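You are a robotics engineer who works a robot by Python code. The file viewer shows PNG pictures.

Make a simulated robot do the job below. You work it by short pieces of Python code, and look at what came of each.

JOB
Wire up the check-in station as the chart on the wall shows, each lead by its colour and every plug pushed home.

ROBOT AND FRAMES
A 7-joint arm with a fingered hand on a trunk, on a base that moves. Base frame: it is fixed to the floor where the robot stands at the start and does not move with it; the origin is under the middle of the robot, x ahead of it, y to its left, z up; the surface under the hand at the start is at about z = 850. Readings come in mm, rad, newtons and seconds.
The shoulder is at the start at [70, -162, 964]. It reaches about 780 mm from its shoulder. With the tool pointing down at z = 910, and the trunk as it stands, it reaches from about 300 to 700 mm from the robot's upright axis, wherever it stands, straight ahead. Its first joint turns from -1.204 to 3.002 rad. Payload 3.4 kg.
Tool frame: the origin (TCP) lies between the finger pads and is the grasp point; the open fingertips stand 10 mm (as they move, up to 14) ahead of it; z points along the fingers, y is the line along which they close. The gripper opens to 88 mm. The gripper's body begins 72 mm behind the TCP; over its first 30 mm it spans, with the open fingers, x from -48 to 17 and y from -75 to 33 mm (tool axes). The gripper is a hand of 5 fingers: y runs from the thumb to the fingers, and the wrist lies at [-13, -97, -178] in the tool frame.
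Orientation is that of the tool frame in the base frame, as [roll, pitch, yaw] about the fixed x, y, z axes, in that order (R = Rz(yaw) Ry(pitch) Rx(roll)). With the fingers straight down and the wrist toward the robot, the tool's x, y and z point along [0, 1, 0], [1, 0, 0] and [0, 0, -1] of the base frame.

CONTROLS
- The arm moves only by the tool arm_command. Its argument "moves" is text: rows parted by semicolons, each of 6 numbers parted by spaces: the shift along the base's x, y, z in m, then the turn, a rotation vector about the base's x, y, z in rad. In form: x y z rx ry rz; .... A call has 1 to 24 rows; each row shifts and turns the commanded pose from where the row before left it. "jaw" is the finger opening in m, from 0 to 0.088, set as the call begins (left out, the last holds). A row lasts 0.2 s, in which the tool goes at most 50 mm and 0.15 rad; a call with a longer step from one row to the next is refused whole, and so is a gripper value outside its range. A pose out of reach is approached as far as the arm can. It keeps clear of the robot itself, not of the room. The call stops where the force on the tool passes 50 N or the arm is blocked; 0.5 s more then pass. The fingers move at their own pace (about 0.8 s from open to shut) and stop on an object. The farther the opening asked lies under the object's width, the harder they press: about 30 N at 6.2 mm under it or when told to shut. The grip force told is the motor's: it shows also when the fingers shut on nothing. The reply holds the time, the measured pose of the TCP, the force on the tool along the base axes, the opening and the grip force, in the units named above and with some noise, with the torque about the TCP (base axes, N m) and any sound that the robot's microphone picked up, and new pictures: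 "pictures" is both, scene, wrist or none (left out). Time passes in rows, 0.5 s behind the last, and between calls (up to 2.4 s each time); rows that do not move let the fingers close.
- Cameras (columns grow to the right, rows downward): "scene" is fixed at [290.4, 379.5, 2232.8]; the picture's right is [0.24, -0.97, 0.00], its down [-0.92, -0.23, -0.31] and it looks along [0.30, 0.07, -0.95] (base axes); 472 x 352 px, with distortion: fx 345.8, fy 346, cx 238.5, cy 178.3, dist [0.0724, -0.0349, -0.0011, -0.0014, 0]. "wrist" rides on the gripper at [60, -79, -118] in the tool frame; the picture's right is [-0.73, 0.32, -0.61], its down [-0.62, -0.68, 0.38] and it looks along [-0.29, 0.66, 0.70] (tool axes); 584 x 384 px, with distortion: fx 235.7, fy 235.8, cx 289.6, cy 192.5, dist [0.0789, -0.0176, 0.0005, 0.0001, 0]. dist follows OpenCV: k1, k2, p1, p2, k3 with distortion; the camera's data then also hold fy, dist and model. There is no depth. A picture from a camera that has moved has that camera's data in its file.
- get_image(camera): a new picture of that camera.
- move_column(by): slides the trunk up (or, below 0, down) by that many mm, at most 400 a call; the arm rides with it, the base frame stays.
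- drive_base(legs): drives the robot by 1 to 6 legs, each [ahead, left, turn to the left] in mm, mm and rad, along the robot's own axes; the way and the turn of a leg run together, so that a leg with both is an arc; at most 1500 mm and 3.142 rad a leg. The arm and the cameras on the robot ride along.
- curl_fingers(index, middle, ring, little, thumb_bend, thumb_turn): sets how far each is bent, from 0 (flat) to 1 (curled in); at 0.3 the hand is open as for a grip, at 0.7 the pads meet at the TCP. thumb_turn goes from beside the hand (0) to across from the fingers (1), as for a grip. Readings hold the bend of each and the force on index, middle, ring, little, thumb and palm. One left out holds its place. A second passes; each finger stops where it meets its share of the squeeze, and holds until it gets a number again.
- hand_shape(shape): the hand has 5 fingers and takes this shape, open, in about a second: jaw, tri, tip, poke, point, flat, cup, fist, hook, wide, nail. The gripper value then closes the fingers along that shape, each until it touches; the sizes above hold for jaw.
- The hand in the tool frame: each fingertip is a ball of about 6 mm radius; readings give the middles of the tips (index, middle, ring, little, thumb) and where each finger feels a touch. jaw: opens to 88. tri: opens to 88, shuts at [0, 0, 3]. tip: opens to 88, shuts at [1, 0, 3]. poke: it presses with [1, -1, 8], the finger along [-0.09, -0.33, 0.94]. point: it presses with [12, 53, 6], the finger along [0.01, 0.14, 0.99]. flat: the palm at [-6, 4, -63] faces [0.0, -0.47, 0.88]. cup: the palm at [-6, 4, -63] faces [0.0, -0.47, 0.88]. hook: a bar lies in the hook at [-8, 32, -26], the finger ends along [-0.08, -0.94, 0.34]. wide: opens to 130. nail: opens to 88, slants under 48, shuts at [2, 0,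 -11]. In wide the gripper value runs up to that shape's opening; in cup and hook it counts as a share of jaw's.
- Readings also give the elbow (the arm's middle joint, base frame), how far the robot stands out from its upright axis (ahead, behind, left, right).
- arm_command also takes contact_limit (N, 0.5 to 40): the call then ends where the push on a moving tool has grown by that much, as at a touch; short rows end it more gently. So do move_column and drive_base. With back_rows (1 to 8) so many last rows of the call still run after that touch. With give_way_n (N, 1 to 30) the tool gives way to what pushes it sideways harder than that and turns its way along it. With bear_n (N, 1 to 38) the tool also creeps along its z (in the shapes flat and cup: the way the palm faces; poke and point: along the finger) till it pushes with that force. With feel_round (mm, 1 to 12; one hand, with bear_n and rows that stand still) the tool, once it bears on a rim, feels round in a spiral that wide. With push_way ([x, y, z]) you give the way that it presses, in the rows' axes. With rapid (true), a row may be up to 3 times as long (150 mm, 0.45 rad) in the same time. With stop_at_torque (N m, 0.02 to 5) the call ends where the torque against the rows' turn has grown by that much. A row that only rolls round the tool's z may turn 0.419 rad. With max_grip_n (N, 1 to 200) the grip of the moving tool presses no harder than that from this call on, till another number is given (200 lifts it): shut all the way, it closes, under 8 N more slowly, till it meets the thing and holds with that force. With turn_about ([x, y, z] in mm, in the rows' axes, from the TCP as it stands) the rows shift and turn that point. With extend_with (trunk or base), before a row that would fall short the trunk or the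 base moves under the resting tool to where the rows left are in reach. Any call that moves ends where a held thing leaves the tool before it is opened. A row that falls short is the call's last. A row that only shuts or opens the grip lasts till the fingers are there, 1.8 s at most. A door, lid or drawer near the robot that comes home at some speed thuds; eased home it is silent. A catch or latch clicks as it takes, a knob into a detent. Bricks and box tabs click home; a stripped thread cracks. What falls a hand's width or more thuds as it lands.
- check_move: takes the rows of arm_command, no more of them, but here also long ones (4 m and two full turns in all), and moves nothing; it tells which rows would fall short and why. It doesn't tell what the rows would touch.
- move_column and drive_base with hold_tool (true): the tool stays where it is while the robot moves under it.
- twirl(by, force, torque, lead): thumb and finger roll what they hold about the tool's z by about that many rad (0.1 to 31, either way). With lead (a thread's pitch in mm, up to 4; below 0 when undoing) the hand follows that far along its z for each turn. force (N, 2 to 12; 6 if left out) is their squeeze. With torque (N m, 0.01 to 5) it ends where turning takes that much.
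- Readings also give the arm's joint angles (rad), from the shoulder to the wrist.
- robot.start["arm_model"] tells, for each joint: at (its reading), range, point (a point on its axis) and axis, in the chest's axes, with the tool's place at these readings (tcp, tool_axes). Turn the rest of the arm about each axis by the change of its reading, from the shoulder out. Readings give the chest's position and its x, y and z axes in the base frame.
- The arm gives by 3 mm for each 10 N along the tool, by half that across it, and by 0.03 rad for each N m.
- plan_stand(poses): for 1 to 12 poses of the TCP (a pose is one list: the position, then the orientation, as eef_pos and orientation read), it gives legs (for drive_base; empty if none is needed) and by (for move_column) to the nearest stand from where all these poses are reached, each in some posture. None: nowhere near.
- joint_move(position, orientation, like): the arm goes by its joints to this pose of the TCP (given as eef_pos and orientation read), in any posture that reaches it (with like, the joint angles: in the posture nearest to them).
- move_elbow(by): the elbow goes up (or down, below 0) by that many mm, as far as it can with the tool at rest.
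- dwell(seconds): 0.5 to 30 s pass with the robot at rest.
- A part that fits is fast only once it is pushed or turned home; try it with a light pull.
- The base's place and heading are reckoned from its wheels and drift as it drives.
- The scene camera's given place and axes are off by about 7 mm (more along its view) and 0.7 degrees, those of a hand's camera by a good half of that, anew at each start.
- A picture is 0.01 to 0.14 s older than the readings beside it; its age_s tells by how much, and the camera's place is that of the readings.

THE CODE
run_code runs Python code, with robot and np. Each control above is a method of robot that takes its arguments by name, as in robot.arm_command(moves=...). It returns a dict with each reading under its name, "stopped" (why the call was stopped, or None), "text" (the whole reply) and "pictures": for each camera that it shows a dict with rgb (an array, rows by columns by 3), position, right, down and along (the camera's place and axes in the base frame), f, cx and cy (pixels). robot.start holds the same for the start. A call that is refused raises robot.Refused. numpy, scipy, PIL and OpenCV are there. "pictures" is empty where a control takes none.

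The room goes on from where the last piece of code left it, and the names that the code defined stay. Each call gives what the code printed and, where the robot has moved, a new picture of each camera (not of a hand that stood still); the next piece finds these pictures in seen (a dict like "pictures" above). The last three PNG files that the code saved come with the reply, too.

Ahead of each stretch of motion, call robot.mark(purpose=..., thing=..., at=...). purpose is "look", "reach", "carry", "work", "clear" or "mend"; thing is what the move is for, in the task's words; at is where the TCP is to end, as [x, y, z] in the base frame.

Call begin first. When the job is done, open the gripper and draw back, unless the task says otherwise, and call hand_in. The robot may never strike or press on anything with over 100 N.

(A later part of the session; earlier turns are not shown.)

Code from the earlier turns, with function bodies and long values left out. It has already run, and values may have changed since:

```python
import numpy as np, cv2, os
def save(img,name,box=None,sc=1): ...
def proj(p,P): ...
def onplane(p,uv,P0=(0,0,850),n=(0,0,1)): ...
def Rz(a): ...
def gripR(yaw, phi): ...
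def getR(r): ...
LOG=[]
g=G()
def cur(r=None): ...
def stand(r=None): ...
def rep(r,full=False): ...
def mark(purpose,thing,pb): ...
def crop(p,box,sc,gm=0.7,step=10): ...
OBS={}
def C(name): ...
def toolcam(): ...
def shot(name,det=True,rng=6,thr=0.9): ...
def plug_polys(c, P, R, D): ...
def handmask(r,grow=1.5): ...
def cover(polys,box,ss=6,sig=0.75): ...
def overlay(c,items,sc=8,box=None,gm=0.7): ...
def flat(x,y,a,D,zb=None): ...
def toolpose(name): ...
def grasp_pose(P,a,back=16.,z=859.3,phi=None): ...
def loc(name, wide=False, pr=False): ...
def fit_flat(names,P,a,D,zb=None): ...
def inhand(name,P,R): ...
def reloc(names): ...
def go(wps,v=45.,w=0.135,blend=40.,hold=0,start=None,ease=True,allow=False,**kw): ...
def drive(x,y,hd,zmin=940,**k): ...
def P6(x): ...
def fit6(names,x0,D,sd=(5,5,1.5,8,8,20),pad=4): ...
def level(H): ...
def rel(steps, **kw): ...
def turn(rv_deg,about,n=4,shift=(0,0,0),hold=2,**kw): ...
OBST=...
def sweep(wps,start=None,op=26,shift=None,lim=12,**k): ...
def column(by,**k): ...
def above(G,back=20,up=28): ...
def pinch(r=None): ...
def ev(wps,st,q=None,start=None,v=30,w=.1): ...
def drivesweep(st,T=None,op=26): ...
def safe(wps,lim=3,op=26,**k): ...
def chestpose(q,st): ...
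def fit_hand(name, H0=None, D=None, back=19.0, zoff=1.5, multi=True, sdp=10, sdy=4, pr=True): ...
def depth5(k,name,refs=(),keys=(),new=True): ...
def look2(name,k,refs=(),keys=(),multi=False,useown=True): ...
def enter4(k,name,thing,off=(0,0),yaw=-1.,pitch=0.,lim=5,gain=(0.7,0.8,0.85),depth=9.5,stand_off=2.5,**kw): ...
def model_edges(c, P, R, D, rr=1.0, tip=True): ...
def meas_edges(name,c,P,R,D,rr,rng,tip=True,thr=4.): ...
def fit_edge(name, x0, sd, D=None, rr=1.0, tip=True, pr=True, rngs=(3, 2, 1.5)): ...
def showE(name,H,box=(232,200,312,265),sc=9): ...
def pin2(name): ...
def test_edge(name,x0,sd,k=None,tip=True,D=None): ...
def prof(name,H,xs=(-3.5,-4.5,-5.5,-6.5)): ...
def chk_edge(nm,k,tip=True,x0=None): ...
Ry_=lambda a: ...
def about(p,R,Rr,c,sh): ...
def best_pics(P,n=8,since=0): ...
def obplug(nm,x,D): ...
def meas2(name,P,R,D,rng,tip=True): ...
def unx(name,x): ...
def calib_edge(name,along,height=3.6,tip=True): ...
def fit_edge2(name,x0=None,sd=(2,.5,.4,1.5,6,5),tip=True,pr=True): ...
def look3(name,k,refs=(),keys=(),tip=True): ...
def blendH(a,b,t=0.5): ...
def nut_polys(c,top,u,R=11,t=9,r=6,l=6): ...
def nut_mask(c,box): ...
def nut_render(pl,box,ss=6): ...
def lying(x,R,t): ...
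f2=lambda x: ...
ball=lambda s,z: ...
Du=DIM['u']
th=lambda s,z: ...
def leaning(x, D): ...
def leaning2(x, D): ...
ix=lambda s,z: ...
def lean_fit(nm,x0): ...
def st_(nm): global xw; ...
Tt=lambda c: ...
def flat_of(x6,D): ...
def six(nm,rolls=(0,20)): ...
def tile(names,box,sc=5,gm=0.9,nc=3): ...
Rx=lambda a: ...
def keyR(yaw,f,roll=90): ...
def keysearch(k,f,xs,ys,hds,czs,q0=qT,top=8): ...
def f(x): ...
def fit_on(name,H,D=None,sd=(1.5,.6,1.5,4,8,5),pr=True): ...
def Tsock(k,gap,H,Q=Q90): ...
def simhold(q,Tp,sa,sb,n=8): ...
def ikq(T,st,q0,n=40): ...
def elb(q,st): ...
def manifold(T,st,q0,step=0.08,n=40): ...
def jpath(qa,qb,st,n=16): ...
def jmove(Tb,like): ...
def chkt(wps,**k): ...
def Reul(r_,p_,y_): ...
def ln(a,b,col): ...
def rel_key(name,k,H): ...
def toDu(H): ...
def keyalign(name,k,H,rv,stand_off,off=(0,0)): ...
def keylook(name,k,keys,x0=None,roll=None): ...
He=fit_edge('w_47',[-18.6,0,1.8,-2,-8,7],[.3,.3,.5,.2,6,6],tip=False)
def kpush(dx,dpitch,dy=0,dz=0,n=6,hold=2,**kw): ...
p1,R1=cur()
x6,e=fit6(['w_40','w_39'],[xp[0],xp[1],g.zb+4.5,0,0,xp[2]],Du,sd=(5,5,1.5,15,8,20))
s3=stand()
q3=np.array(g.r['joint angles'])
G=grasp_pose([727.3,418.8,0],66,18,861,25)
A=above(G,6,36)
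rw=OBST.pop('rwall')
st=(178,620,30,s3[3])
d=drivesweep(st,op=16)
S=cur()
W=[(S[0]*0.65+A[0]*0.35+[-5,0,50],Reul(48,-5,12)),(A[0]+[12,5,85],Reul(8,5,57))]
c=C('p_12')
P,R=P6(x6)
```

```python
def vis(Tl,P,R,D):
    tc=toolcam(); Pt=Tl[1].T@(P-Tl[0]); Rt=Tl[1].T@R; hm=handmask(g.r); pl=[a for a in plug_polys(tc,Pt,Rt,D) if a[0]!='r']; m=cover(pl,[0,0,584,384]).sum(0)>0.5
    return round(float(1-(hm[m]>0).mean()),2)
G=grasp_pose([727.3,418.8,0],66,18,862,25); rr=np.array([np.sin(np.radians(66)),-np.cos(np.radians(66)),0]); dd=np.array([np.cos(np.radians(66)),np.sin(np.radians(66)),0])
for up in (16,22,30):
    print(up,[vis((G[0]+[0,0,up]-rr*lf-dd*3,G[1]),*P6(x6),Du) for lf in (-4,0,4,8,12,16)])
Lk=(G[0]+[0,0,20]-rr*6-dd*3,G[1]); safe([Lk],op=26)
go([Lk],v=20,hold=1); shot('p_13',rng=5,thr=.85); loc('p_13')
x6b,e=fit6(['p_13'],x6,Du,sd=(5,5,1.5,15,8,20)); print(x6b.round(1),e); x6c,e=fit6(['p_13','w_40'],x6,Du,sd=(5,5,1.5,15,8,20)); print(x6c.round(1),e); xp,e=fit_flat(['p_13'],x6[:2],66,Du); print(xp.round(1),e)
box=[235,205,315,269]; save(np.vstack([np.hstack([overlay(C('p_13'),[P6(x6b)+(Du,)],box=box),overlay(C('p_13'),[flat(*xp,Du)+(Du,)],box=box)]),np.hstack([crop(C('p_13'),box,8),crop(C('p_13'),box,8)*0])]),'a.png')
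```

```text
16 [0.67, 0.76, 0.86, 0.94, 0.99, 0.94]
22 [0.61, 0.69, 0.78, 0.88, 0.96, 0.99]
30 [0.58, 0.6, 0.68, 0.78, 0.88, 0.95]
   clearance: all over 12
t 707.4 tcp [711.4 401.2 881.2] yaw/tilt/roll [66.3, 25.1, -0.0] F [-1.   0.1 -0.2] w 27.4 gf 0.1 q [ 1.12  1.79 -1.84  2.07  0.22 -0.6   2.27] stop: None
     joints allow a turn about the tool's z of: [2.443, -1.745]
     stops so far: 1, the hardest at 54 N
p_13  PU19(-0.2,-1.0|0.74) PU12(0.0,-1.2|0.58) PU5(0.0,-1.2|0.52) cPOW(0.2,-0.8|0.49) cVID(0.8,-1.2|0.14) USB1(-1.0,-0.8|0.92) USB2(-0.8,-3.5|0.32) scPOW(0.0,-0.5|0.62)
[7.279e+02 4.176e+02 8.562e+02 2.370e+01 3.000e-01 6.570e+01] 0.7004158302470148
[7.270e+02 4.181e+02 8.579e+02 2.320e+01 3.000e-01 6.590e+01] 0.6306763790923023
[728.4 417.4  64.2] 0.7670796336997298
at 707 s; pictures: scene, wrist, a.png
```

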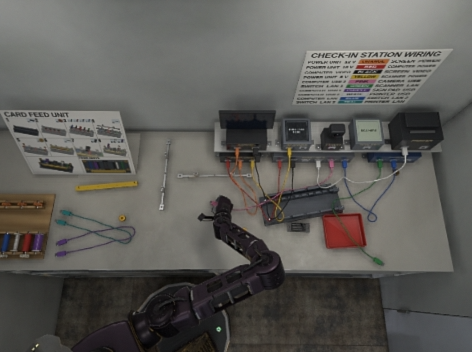

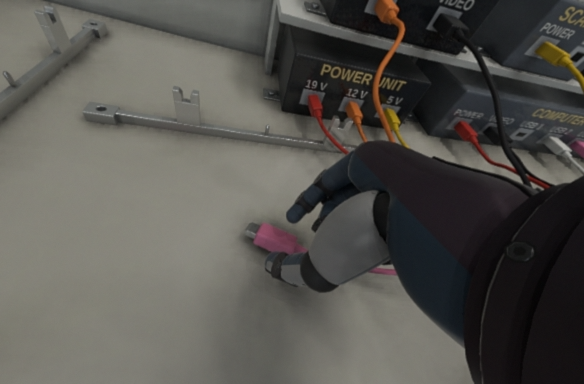

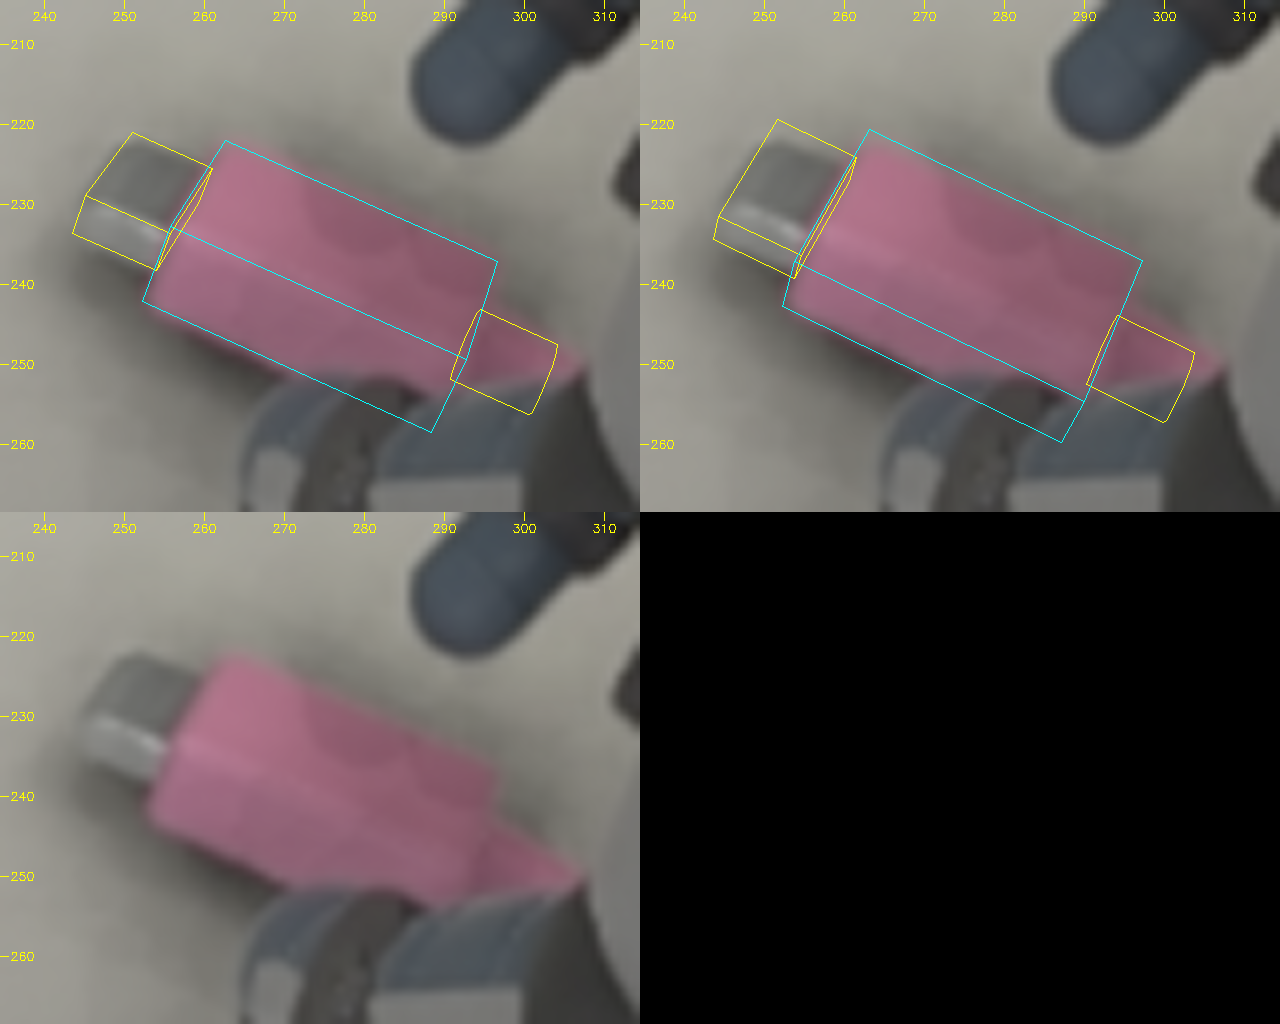

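```python
x6b,e=fit6(['p_13'],[727,418.1,857.9,23,0,66],Du,sd=(5,5,.05,10,3,20)); print(x6b.round(1).tolist(),e)
a=x6b[5]; dd=np.array([np.cos(np.radians(a)),np.sin(np.radians(a)),0]); rr=np.array([dd[1],-dd[0],0]); o=np.array([x6b[0],x6b[1],0]); ft=np.array(g.r['fingertips']); print(ft[0],ft[4])
Rg=Rz(np.radians(a))@Rx(np.radians(2))@gripR(0,24); idx=o-18*dd+16.8*rr+[0,0,858.2]; G=(idx-Rg@ft[0],Rg); print(G[0].round(1),'thumb',(G[0]+Rg@ft[4]).round(1))
t0=toolpose('p_13'); sweep([G],start=t0,op=28)
r=go([(G[0]+[0,0,10],Rg),G],v=9,blend=6,start=t0,hold=1); print(r['finger forces'],r.get('touch'))
def lean(nm,x0,D=Du):
    shot(nm,rng=4,thr=.85); loc(nm); x=np.array(x0,float)
    for i in range(2):
        r_=np.radians(abs(x[3])); x[2]=g.zb+D['W']/2*np.sin(r_)+D['H']/2*np.cos(r_); x,e=fit6([nm],x,D,sd=(4,4,.1,12,3,10))
    P,R=P6(x); p_,R_=toolpose(nm); ft=np.array(g.r['fingertips'])
    print('  plug',x.round(1).tolist(),round(e,2),'index',(R.T@(p_+R_@ft[0]-P)).round(1),'z %.1f'%(p_+R_@ft[0])[2],'thumb',(R.T@(p_+R_@ft[4]-P)).round(1),'z %.1f'%(p_+R_@ft[4])[2])
    box=[235,200,315,264]; save(np.hstack([overlay(C(nm),[(P,R,D)],box=box,sc=9),crop(C(nm),box,9)]),'a.png'); return x
x6d=lean('p_14',x6b)
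```

```text
[727.0, 417.8, 857.9, 25.2, -0.6, 66.1] 0.7005494300197376
[ 0.2 19.2  3.6] [  0.2 -19.    1.8]
[717.  400.8 862.1] thumb [700.  409.3 861.2]
   clearance: {'nut2': (0, 9, [717.0, 401.0, 862.0])}
t 708.7 tcp [717.8 401.5 862. ] yaw/tilt/roll [66.0, 24.1, 1.9] F [-0.2  0.  -0.1] w 27.4 gf 0.0 q [ 1.1   1.73 -1.85  2.    0.24 -0.57  2.27] stop: None
     joints allow a turn about the tool's z of: [2.618, -0.524]
     stops so far: 1, the hardest at 54 N
[0.0, 0.0, 0.0, 0.0, 0.0, 0.1] None
p_14  PU19(0.0,-1.2|0.74) PU12(0.0,-1.5|0.60) PU5(-0.2,-1.2|0.56) cPOW(-1.0,-1.0|0.48) cVID(-1.5,-1.2|0.24) USB1(-3.5,-1.2|0.48)
  plug [725.8, 419.0, 858.5, 24.6, -0.3, 66.2] 0.88 index [-17.4 -16.7   7. ] z 857.8 thumb [-18.1  19.2  -6.3] z 860.7
at 709 s; pictures: scene, wrist, a.png
```

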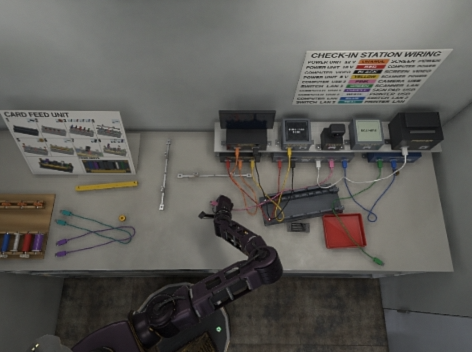

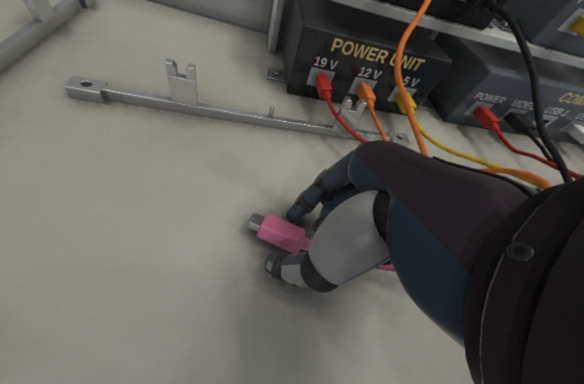

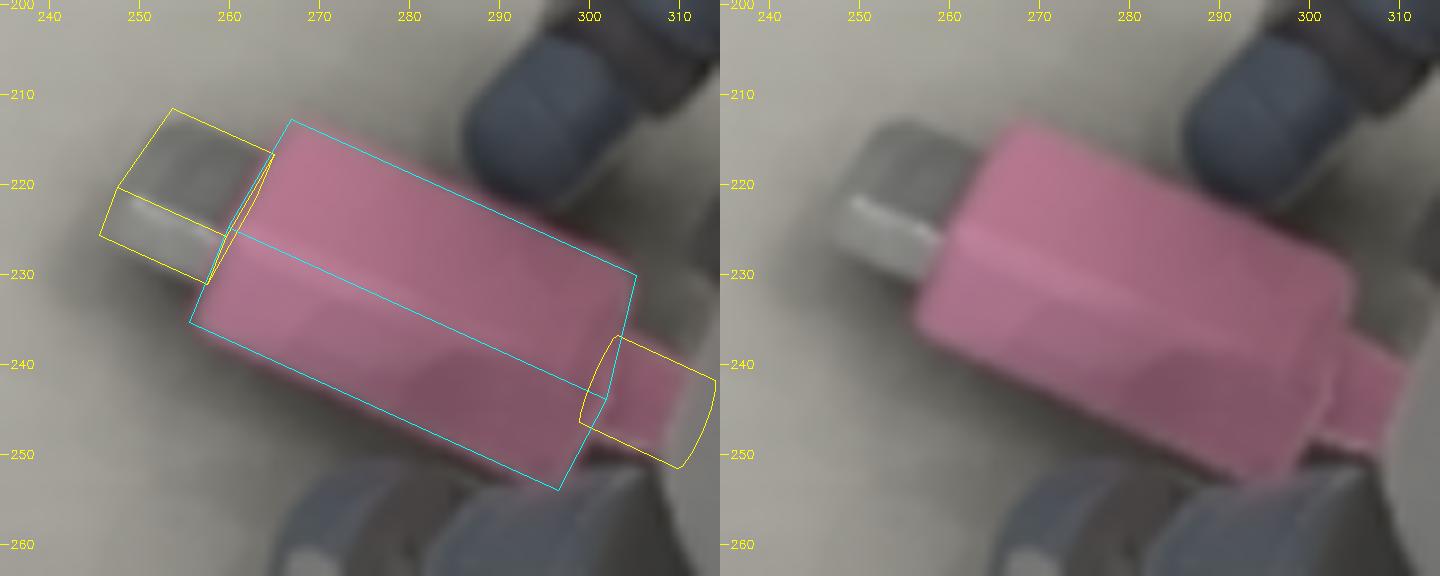

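```python
r=rel([-rr*1.5+[0,0,-0.2],-rr*1.5,-rr*1.2,(0,0,0),(0,0,0)],jaw=0.022); print(r.get('touch'))
x6d=lean('p_15',[724.5,419.6,857,12,0,66])
```

```text
t 710.2 tcp [712.7 402.2 864.1] yaw/tilt/roll [66.1, 24.1, 1.9] F [-0.3  0.4  0.8] w 18.9 gf 0.8 q [ 1.1   1.74 -1.85  2.02  0.23 -0.59  2.28] stop: None
     mean force: [0.22, 0.12, 0.25]
     touch: [[0.3, 9.1, 2.6], -, -, -, [0.7, -7.9, 3.3]]
     joints allow a turn about the tool's z of: [2.618, -0.873]
     stops so far: 1, the hardest at 54 N
    [0.5, 0.1, 0.1, 0.1, 0.6, 0.0] [-0.5, 13.3, 2.2] [0.8, -13.9, 1.7]
[[0.3, 9.1, 2.6], None, None, None, [0.7, -7.9, 3.3]]
p_15  PU19(-0.2,0.5|0.73) PU12(0.0,0.8|0.59) PU5(0.0,0.8|0.56) cPOW(-0.2,1.0|0.50) cVID(-0.5,1.0|0.26) USB1(-2.0,1.0|0.48)
  plug [719.9, 419.5, 859.3, 37.2, -1.5, 69.8] 0.81 index [-18.5  -9.    9.5] z 861.0 thumb [-15.7  13.6  -5.4] z 862.9
at 710 s; pictures: scene, wrist, a.png
```

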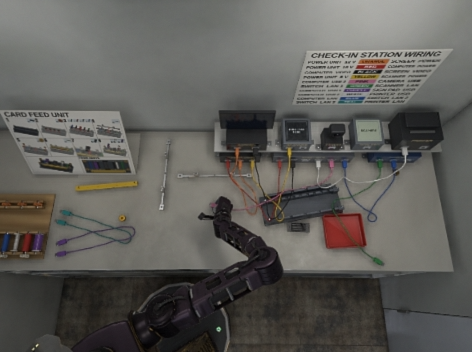

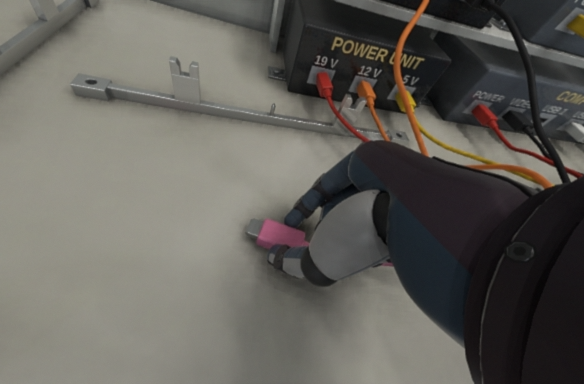

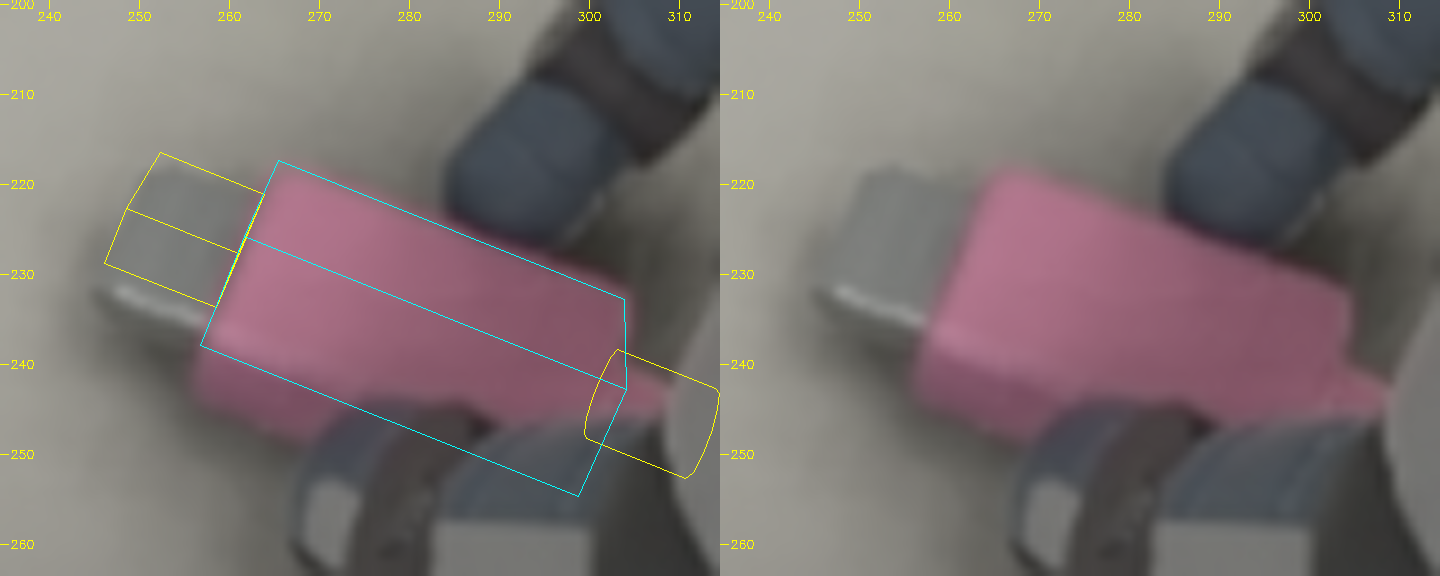

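```python
x,e=fit6(['p_15'],[721,420,855.6,0,0,68],Du,sd=(4,4,.5,6,3,10)); print(x.round(1).tolist(),e)
P,R=P6(x); p_,R_=toolpose('p_15'); ft=np.array(g.r['fingertips']); print([(R.T@(p_+R_@ft[i]-P)).round(1) for i in (0,4)], g.zb, (p_-cur()[0]).round(1))
save(overlay(C('p_15'),[(P,R,Du)],box=[235,200,315,264],sc=9),'a.png')
for l in LOG[-4:]: print(l['time_s'],l['eef_pos'],l['chest position'])
```

```text
[719.5, 419.6, 855.6, -2.9, 0.7, 69.8] 0.7581844287469687
[array([-18.5, -13.6,   4.5]), array([-15.9,  13.3,   7.8])] 851.0934604700677 [ 0.7  0.4 -0.5]
706.0 [619.1, 545.6, 922.5] [41.3, 628.6, 1195.0]
707.4 [607.5, 534.0, 881.2] [41.5, 628.6, 1195.0]
708.7 [613.7, 535.6, 862.0] [41.6, 628.6, 1195.0]
710.2 [608.5, 535.2, 864.1] [41.5, 628.6, 1195.0]
at 710 s; pictures: a.png
```

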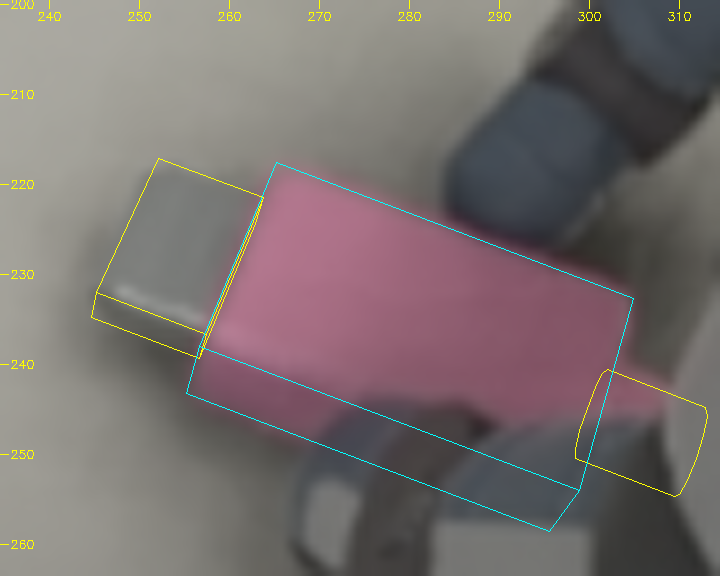

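```python
a=69.5; dd=np.array([np.cos(np.radians(a)),np.sin(np.radians(a)),0]); rr=np.array([dd[1],-dd[0],0])
r=turn(-3.2*dd+[0,0,3.0],pinch()[0],n=3,shift=np.array([0,0,-3.4])-0.8*dd,hold=1); print(r.get('touch'))
p_,R_=cur(); print([(p_+R_@np.array(g.r['fingertips'][i])).round(1) for i in (0,4)])
shot('p_16',det=False); x,e=fit6(['p_16'],x,Du,sd=(4,4,.5,6,3,10)); print(x.round(1).tolist(),e)
P,R=P6(x); p_,R_=toolpose('p_16'); ft=np.array(g.r['fingertips']); print([(R.T@(p_+R_@ft[i]-P)).round(1) for i in (0,4)])
save(overlay(C('p_16'),[(P,R,Du)],box=[235,200,315,264],sc=9),'a.png')
```

```text
t 711.6 tcp [712.6 402.  860.1] yaw/tilt/roll [69.1, 24.1, -0.9] F [ 0.  -1.2  4.1] w 22.1 gf 0.0 q [ 1.11  1.74 -1.9   2.01  0.08 -0.57  2.36] stop: None
     touch: [-, -, -, -, [-4.1, -16.4, 8.5]]
     joints allow a turn about the tool's z of: [2.618, -0.524]
     stops so far: 1, the hardest at 54 N
    [0.1, 0.0, 0.0, 0.0, 3.2, 0.0] [0.2, 15.0, 2.6] [-0.1, -15.5, 1.6] M [-0.027  0.067  0.   ]
[None, None, None, None, [-4.1, -16.4, 8.5]]
[array([727.1, 397.8, 858. ]), array([698.4, 408. , 858.3])]
[717.6, 418.8, 855.6, 0.5, 0.7, 75.0] 0.8299837442377732
[array([-18.4, -14.7,   1.9]), array([-15.9,  15.8,   1.9])]
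at 712 s; pictures: scene, wrist, a.png
```

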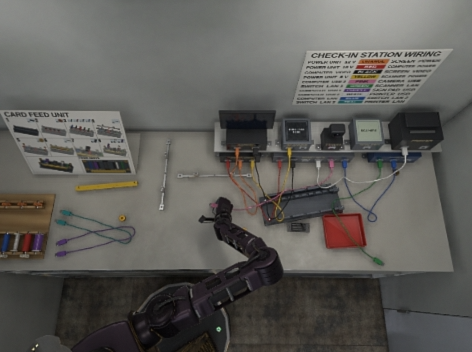

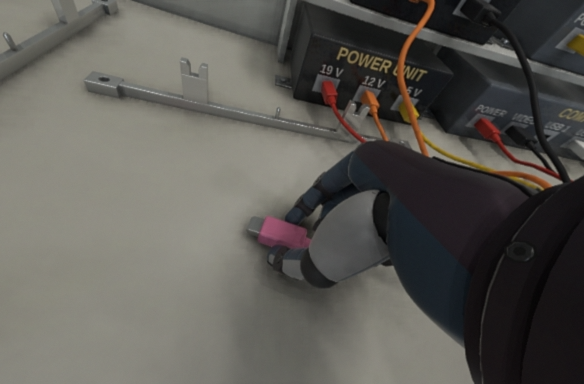

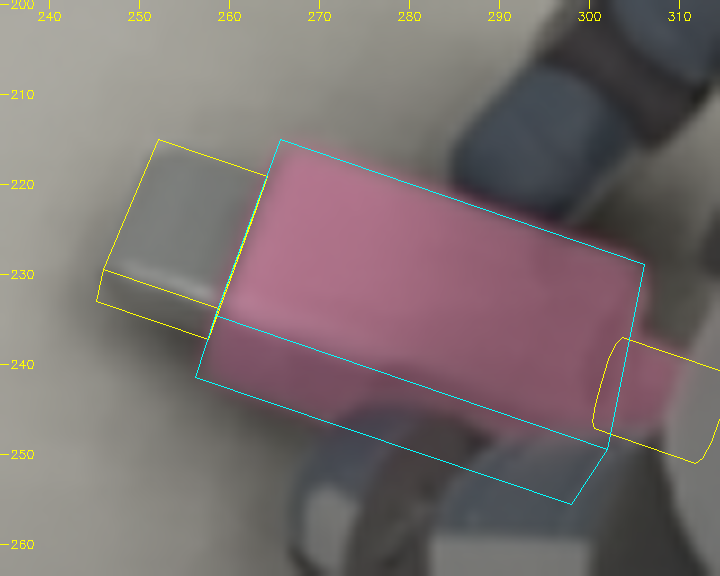

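```python
r=rel([np.array([0,0,1.5])-0.7*dd,(0,0,0),(0,0,0),(0,0,0),(0,0,0)],jaw=0.0,max_grip_n=14); print(r.get('touch'))
p_,R_=cur(); print([(p_+R_@np.array(g.r['fingertips'][i])).round(1) for i in (0,4)])
g.D=Du; shot('p_17',det=False); x,e=fit6(['p_17'],x,Du,sd=(4,4,.5,6,3,10)); print(x.round(1).tolist(),e)
P,R=P6(x); p_,R_=toolpose('p_17'); ft=np.array(g.r['fingertips']); print([(R.T@(p_+R_@ft[i]-P)).round(1) for i in (0,4)])
H=inhand('p_17',P,R); al=(R.T@(pin2('p_17')-P))[0]; Hc=calib_edge('p_17',al,height=2.8); g.H=g.H0=level(H)
save(np.hstack([overlay(C('p_17'),[(P,R,Du)],box=[232,200,312,265],sc=9),showE('p_17',Hc)]),'a.png')
```

```text
t 713.5 tcp [712.3 402.1 860.6] yaw/tilt/roll [69.1, 24.1, -0.9] F [-1.  -0.4  0.8] w 13.7 gf 6.2 q [ 1.11  1.74 -1.9   2.01  0.08 -0.57  2.36] stop: None
     mean force: [0.07, 0.09, 1.03]
     touch: [[0.6, 8.0, 3.6], -, -, -, [0.2, -10.0, 3.0]]
     joints allow a turn about the tool's z of: [2.618, -0.524]
     stops so far: 1, the hardest at 54 N
    [6.0, 0.0, 0.0, 0.0, 6.6, 0.0] [0.8, 12.0, 2.3] [0.0, -13.2, 2.2]
[[0.6, 8.0, 3.6], None, None, None, [0.2, -10.0, 3.0]]
[array([724.2, 399.3, 859. ]), array([700.3, 407.6, 858.4])]
[716.3, 418.9, 855.5, 0.3, 0.5, 75.5] 0.8174196848325164
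[array([-17.5, -12.6,   2.9]), array([-15.5,  12.5,   2.2])]
   edge p_17 29 [-16.2   0.6   2.8   0.9 -10.9   5.3] +- [0.1 0.3 0.1 0.  0.  1. ] med 0.20 px
at 714 s; pictures: scene, wrist, a.png
```

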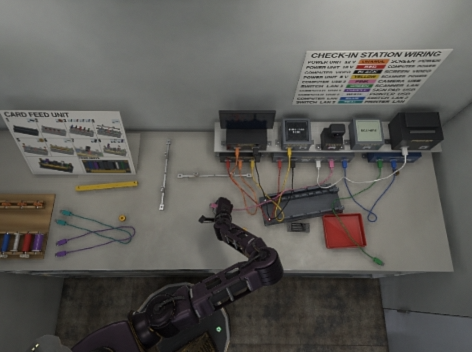

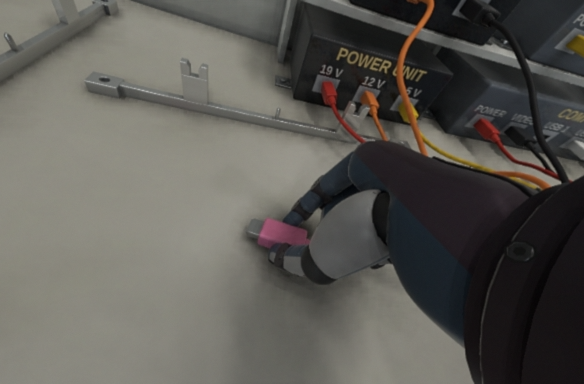

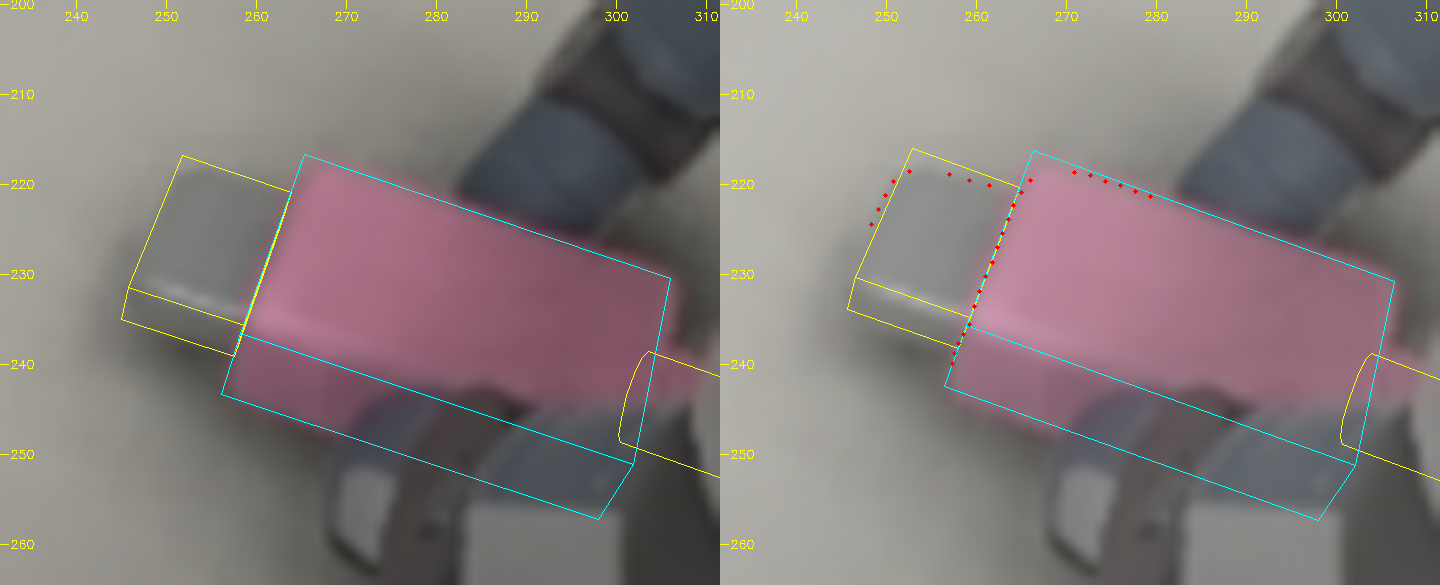

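```python
r=rep(robot.arm_command(moves='0 0 0 0 0 0',jaw=0.0,max_grip_n=14)); print(r['finger forces'],r['fingertips'][0],r['fingertips'][4])
assert r['gripper_force']>11
shot('p_18',det=False); H=fit_hand('p_18',g.H,multi=False,sdp=3); Hc=calib_edge('p_18',-16.3,height=2.8); g.H=g.H0=level(H)
p1,R1=cur(); W=[(p1+[-6,0,3],R1),(p1+[-24,-3,6],R1),(p1+[-26,-10,45],R1)]
sweep(W,op=14)
mark('carry','pink lead: plug for CAMERA USB',[735,360,1040])
go(W,v=11,blend=8); print(g.r['finger forces'],g.r['fingertips'][0],g.r['fingertips'][4])
shot('p_19',det=False); He=fit_edge2('p_19'); save(showE('p_19',He),'a.png')
```

```text
t 713.8 tcp [712.3 402.1 860.6] yaw/tilt/roll [69.1, 24.1, -0.9] F [-0.2  0.  -0.3] w 13.7 gf 6.2 q [ 1.11  1.74 -1.9   2.01  0.08 -0.57  2.36] stop: None
     mean force: [0.2, 0.26, 0.45]
     touch: [[0.7, 7.7, 3.1], -, -, -, [-1.3, -9.7, 3.6]]
     joints allow a turn about the tool's z of: [2.618, -0.524]
     stops so far: 1, the hardest at 54 N
[6.1, 0.1, 0.0, 0.0, 6.2, 0.1] [0.8, 12.0, 2.3] [0.0, -13.2, 2.2]
Traceback (most recent call last):
  File "code455", line 2, in <module>
    assert r['gripper_force']>11
           ^^^^^^^^^^^^^^^^^^^^^
AssertionError
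at 714 s; pictures: scene, wrist
```

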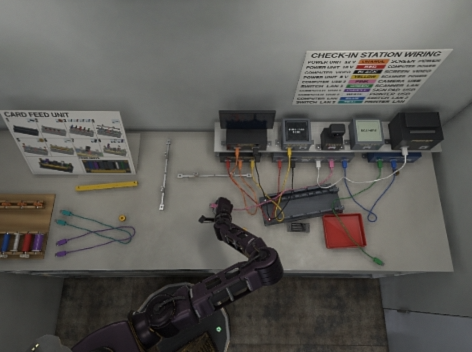

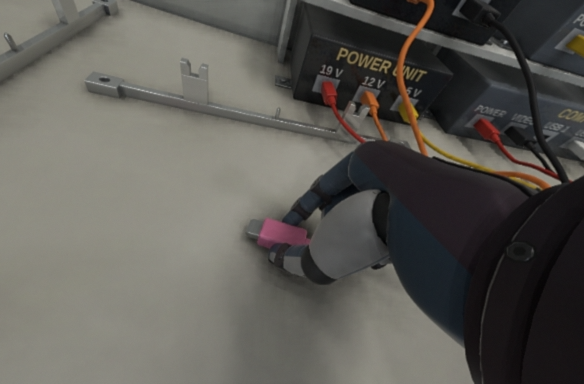

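```python
r=rep(robot.arm_command(moves='0 0 0 0 0 0',jaw=0.0185,max_grip_n=15)); print(r['finger forces'],r['fingertips'][0],r['fingertips'][4])
shot('p_18',det=False); save(crop(C('p_18'),[232,200,312,265],9),'a.png')
```

```text
t 714.6 tcp [712.4 401.9 860.5] yaw/tilt/roll [69.1, 24.1, -0.9] F [-0.3  0.1 -0.4] w 17.8 gf 0.2 q [ 1.11  1.74 -1.9   2.01  0.08 -0.57  2.36] stop: None
     mean force: [0.14, -0.11, 0.12]
     touch: [-, -, -, -, [-3.5, -13.9, 7.4]]
     joints allow a turn about the tool's z of: [2.618, -0.524]
     stops so far: 1, the hardest at 54 N
[0.2, 0.0, 0.0, 0.1, 0.4, 0.0] [0.8, 13.9, 3.6] [0.1, -14.2, 2.3]
at 715 s; pictures: scene, wrist, a.png
```

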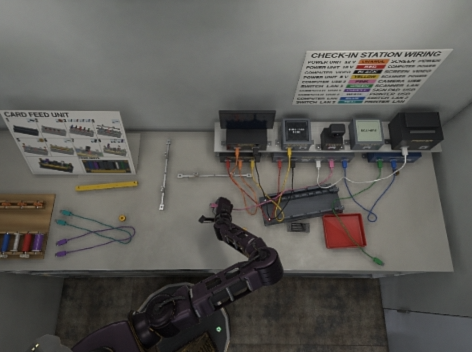

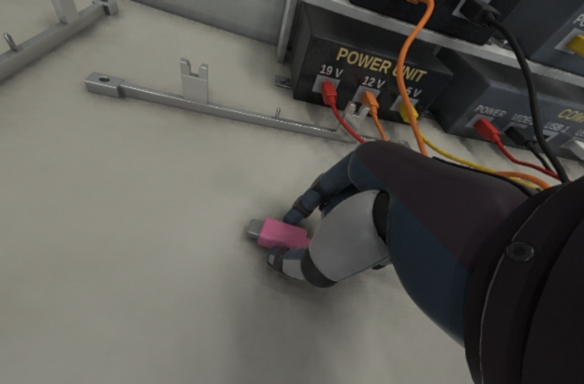

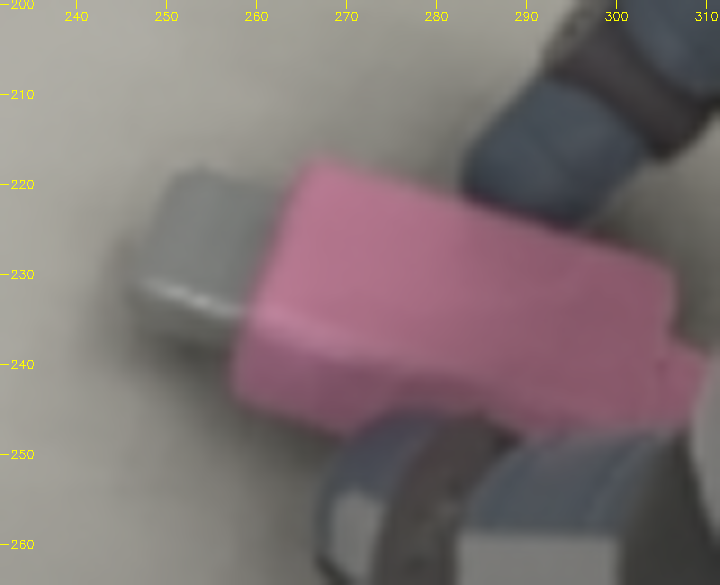

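```python
r=turn([0,0,4.5],pinch()[0],n=2,shift=np.array([0,0,0.7])-1.2*dd,hold=1)
r=rep(robot.arm_command(moves='0 0 0 0 0 0',jaw=0.0,max_grip_n=14)); print(r['finger forces'],r['fingertips'][0],r['fingertips'][4])
p_,R_=cur(); print([(p_+R_@np.array(g.r['fingertips'][i])).round(1) for i in (0,4)])
shot('p_19',det=False); x,e=fit6(['p_19'],x,Du,sd=(4,4,.5,6,3,10)); print(x.round(1).tolist(),e)
P,R=P6(x); p_,R_=toolpose('p_19'); ft=np.array(g.r['fingertips']); print([(R.T@(p_+R_@ft[i]-P)).round(1) for i in (0,4)])
save(overlay(C('p_19'),[(P,R,Du)],box=[232,200,312,265],sc=9),'a.png')
```

```text
t 715.4 tcp [712.9 399.7 861.1] yaw/tilt/roll [73.6, 23.8, -1.1] F [-0.7  0.   0.3] w 18.0 gf 0.1 q [ 1.1   1.75 -1.89  1.98  0.07 -0.47  2.3 ] stop: None
     joints allow a turn about the tool's z of: [2.793, -0.698]
     stops so far: 1, the hardest at 54 N
    [0.0, 0.1, 0.0, 0.1, 0.1, 0.0] [0.8, 13.9, 3.6] [0.1, -14.2, 2.3] M [ 0.008 -0.012  0.   ]
t 716.2 tcp [712.9 399.6 861. ] yaw/tilt/roll [73.6, 24.0, -1.0] F [-0.4 -0.3  0.2] w 13.5 gf 6.3 q [ 1.1   1.75 -1.88  1.98  0.08 -0.47  2.3 ] stop: None
     mean force: [-0.14, -0.18, 0.79]
     touch: [[0.0, 6.9, 3.0], -, -, -, [0.0, -9.9, 2.5]]
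     joints allow a turn about the tool's z of: [2.793, -0.698]
     stops so far: 1, the hardest at 54 N
[7.5, 0.1, 0.0, 0.0, 8.0, 0.0] [0.1, 11.1, 2.3] [-0.3, -14.6, 2.0]
[array([723.9, 397.4, 859.1]), array([699.1, 404.2, 858.8])]
[716.0, 417.2, 855.4, -1.7, 1.8, 77.8] 0.8245842696322118
[array([-17.9, -12.1,   2.7]), array([-16.5,  13.6,   3.2])]
at 716 s; pictures: scene, wrist, a.png
```

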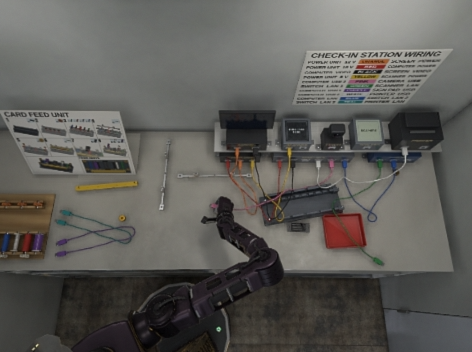

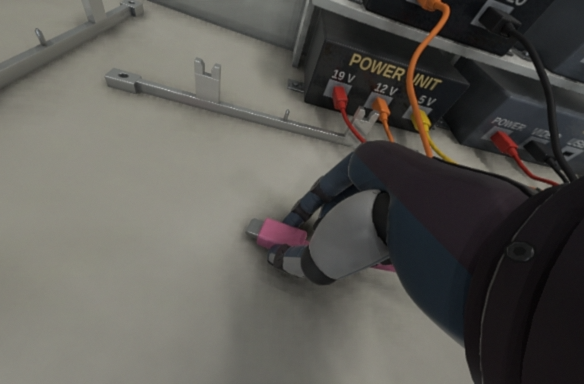

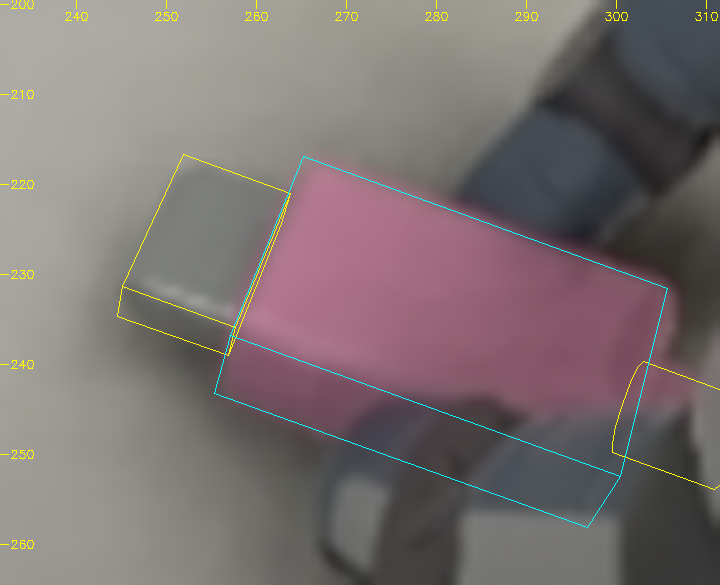

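```python
prev=None
for i,l in enumerate(LOG):
    gf=l['gripper_force']
    if prev is not None and ((prev['gripper_force']<2 and gf>2) or (2<prev['gripper_force']<9.5 and gf>prev['gripper_force']+2)):
        R_=getR(l); print(i,l['time_s'],'dt %.1f'%(l['time_s']-prev['time_s']),'gf',prev['gripper_force'],gf,'w',prev['grip_width'],l['grip_width'],'z',l['eef_pos'][2],'tilt %.0f'%np.degrees(np.arcsin(R_[2,0])),prev['fingertips'][0],l['fingertips'][0],l['fingertips'][4],'next',LOG[min(i+1,len(LOG)-1)]['gripper_force'])
    prev=l
```

```text
12 29.6 dt 2.0 gf 0.1 10.1 w 31.0 2.7 z 893.9 tilt -0 [0.5, 22.0, 3.2] [5.3, 7.1, 4.0] [0.9, -8.3, 2.0] next 9.9
20 43.3 dt 0.7 gf 0.0 7.9 w 9.9 6.9 z 859.8 tilt 30 [1.0, 10.6, 4.2] [1.5, 6.7, 2.1] [-0.4, -11.2, 1.8] next 7.8
24 58.8 dt 7.0 gf 8.1 25.5 w 6.4 1.1 z 879.8 tilt 34 [1.1, 7.9, 3.6] [4.1, -8.8, -3.2] [-16.9, -1.2, -2.7] next 28.1
31 73.4 dt 1.7 gf 0.0 10.0 w 27.4 9.4 z 912.5 tilt 37 [-0.4, 19.2, 2.1] [0.1, 10.7, 3.6] [0.2, -8.7, 1.8] next 9.6
52 110.1 dt 1.8 gf 0.0 9.7 w 28.0 10.4 z 862.2 tilt 35 [0.4, 18.8, 3.0] [1.1, 10.2, 3.0] [-0.4, -9.0, 2.2] next 10.5
80 169.7 dt 1.8 gf 0.0 14.1 w 26.1 8.4 z 876.7 tilt 35 [0.3, 19.4, 3.8] [0.6, 11.0, 2.4] [-0.8, -8.7, 2.3] next 16.1
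88 184.3 dt 1.8 gf 0.0 12.9 w 32.2 12.7 z 862.4 tilt 35 [-0.3, 22.0, 3.0] [-0.7, 12.1, 2.4] [0.4, -10.6, 1.7] next 12.9
102 216.5 dt 1.3 gf 0.1 8.2 w 18.1 9.1 z 859.9 tilt 37 [0.5, 13.3, 3.4] [1.7, 8.9, 3.8] [-0.4, -13.8, 2.4] next 8.2
106 227.1 dt 2.4 gf 8.2 18.1 w 8.5 8.4 z 879.3 tilt 38 [1.7, 8.9, 3.8] [1.7, 8.9, 3.8] [0.6, -13.1, 2.3] next 17.7
115 245.0 dt 1.5 gf 0.1 11.7 w 24.6 8.6 z 862.3 tilt 27 [-0.2, 18.6, 3.2] [1.2, 8.6, 2.5] [-0.3, -9.8, 1.0] next 12.3
121 263.0 dt 1.5 gf 8.1 12.5 w 7.6 8.3 z 881.8 tilt 30 [0.5, 8.9, 2.8] [1.3, 9.5, 2.9] [-2.1, -9.1, 2.3] next 16.1
132 283.8 dt 1.1 gf 0.2 7.9 w 11.3 9.5 z 859.1 tilt 26 [0.5, 9.5, 2.3] [1.7, 7.4, 3.8] [1.2, -12.2, 2.1] next 4.0
142 306.6 dt 1.6 gf 0.0 10.0 w 27.1 8.2 z 867.3 tilt 11 [0.1, 19.8, 4.4] [2.9, 7.9, 3.9] [0.2, -10.4, 1.5] next 9.0
147 315.5 dt 1.4 gf 8.5 11.9 w 7.3 7.3 z 971.8 tilt 42 [0.9, 7.6, 3.4] [7.5, 8.3, 3.8] [-0.9, -8.5, 2.8] next 16.0
158 339.0 dt 1.8 gf 0.2 18.2 w 38.3 14.4 z 863.3 tilt 31 [-0.5, 25.1, 3.7] [-0.1, 11.1, 3.4] [0.7, -16.0, 2.2] next 17.9
175 376.4 dt 1.4 gf 0.0 7.3 w 31.0 14.3 z 859.8 tilt 37 [0.3, 21.0, 3.2] [2.2, 12.0, 3.3] [-0.4, -11.1, 2.3] next 7.8
180 380.9 dt 0.6 gf 8.2 12.3 w 14.6 14.5 z 922.9 tilt 37 [1.2, 11.8, 2.5] [0.5, 12.2, 3.4] [-0.4, -11.1, 2.3] next 12.2
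200 426.3 dt 1.6 gf 0.2 5.1 w 22.7 5.1 z 860.6 tilt 30 [-0.2, 17.8, 4.0] [0.5, 9.1, 3.8] [0.2, -12.0, 3.3] next 7.6
201 428.3 dt 2.0 gf 5.1 7.6 w 5.1 5.1 z 966.1 tilt 34 [0.5, 9.1, 3.8] [0.3, 8.6, 4.3] [0.8, -10.9, 2.9] next 7.4
205 436.1 dt 2.4 gf 7.2 12.0 w 4.1 4.9 z 976.8 tilt 24 [1.1, 7.8, 4.5] [1.1, 7.8, 4.5] [0.0, -9.9, 1.7] next 14.2
215 454.9 dt 1.0 gf 0.0 9.8 w 22.9 3.2 z 862.0 tilt -20 [0.0, 16.0, 3.2] [1.0, 10.3, 4.0] [0.2, -11.6, 2.8] next 4.0
222 473.2 dt 1.3 gf 0.0 10.5 w 26.3 8.7 z 861.1 tilt 32 [0.5, 19.9, 3.1] [1.2, 9.4, 3.3] [0.0, -10.6, 1.9] next 10.4
237 506.3 dt 1.8 gf 0.1 17.3 w 36.5 17.2 z 862.5 tilt 23 [-0.1, 23.1, 2.8] [-0.1, 13.5, 2.4] [-0.3, -14.2, 2.3] next 17.0
256 541.6 dt 1.6 gf 0.0 13.5 w 29.1 13.2 z 861.9 tilt 36 [0.6, 20.6, 2.6] [1.3, 10.1, 3.3] [-0.3, -14.1, 2.1] next 14.2
271 577.4 dt 1.4 gf 0.1 13.5 w 23.2 11.5 z 862.1 tilt 32 [0.1, 18.0, 3.3] [0.4, 10.7, 2.8] [0.1, -12.8, 2.1] next 13.8
301 640.3 dt 0.9 gf 1.8 9.5 w 12.1 9.5 z 864.4 tilt 31 [7.0, 16.5, 5.9] [5.7, 21.9, 6.7] [8.8, -3.0, 1.6] next 8.9
304 644.4 dt 2.4 gf 9.0 12.0 w 2.1 0.1 z 1055.4 tilt 39 [0.7, 14.3, 4.9] [2.7, 1.1, 1.7] [-5.9, 2.5, 0.5] next 0.1
313 661.8 dt 1.4 gf 0.0 22.2 w 17.2 4.0 z 865.8 tilt 30 [-0.4, 15.4, 4.5] [0.5, 7.9, 2.6] [-1.3, -9.1, 1.8] next 14.2
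338 713.5 dt 1.9 gf 0.0 6.2 w 22.1 13.7 z 860.6 tilt 24 [0.2, 15.0, 2.6] [0.8, 12.0, 2.3] [0.0, -13.2, 2.2] next 6.2
342 716.2 dt 0.8 gf 0.1 6.3 w 18.0 13.5 z 861.0 tilt 24 [0.8, 13.9, 3.6] [0.1, 11.1, 2.3] [-0.3, -14.6, 2.0] next 6.3
at 716 s; pictures: none, as the robot has not moved
```

```python
al=(R.T@(pin2('p_19')-P))[0]; H=inhand('p_19',P,R); Hc=calib_edge('p_19',al,height=3.0); g.H=g.H0=level(H)
p1,R1=cur(); W=[(p1+[-4,0,4],R1),(p1+[-22,-2,7],R1)]
mark('carry','pink lead: plug for CAMERA USB',[735,360,1040])
go(W,v=8,blend=4)
r=rel([(-1,-1,4),(-1,-2,7),(-1,-2,8),(0,-2,8),(0,-1,4)],jaw=0.0,max_grip_n=15); print(r.get('touch'))
shot('p_20',det=False); He=fit_edge2('p_20'); save(showE('p_20',He),'a.png')
```

```text
edge p_19 33 [-17.    0.8   3.    1.  -11.1   1.5] +- [0.1 0.3 0.  0.1 0.1 1. ] med 0.30 px
t 717.7 tcp [689.5 397.5 868.6] yaw/tilt/roll [73.6, 23.9, -1.1] F [-0.9 -0.6  0.4] w 15.3 gf 5.8 q [ 1.1   1.82 -1.91  2.07  0.03 -0.5   2.32] stop: None
     touch: [[0.0, 7.1, 3.1], -, -, -, [0.0, -9.1, 2.9]]
     joints allow a turn about the tool's z of: [2.443, -1.745]
     stops so far: 1, the hardest at 54 N
t 719.3 tcp [686.9 390.5 898.2] yaw/tilt/roll [73.6, 23.9, -1.1] F [-0.4 -0.   0.8] w 15.3 gf 6.5 q [ 1.02  1.9  -1.76  2.12  0.18 -0.47  2.18] stop: None
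     touch: [[-0.3, 8.3, 2.9], -, -, -, [0.1, -9.0, 3.1]]
     joints allow a turn about the tool's z of: [1.396, -2.443]
     stops so far: 1, the hardest at 54 N
    [5.7, 0.0, 0.1, 0.0, 5.8, 0.1] [0.1, 11.1, 2.3] [-1.3, -13.7, 2.1]
[[-0.3, 8.3, 2.9], None, None, None, [0.1, -9.0, 3.1]]
   edge2 p_20 35 [-16.9   1.    2.9   0.8 -10.3   4.3] +- [0.1 0.3 0.4 1.4 1.5 0.9] med 0.08 px
at 719 s; pictures: scene, wrist, a.png
```

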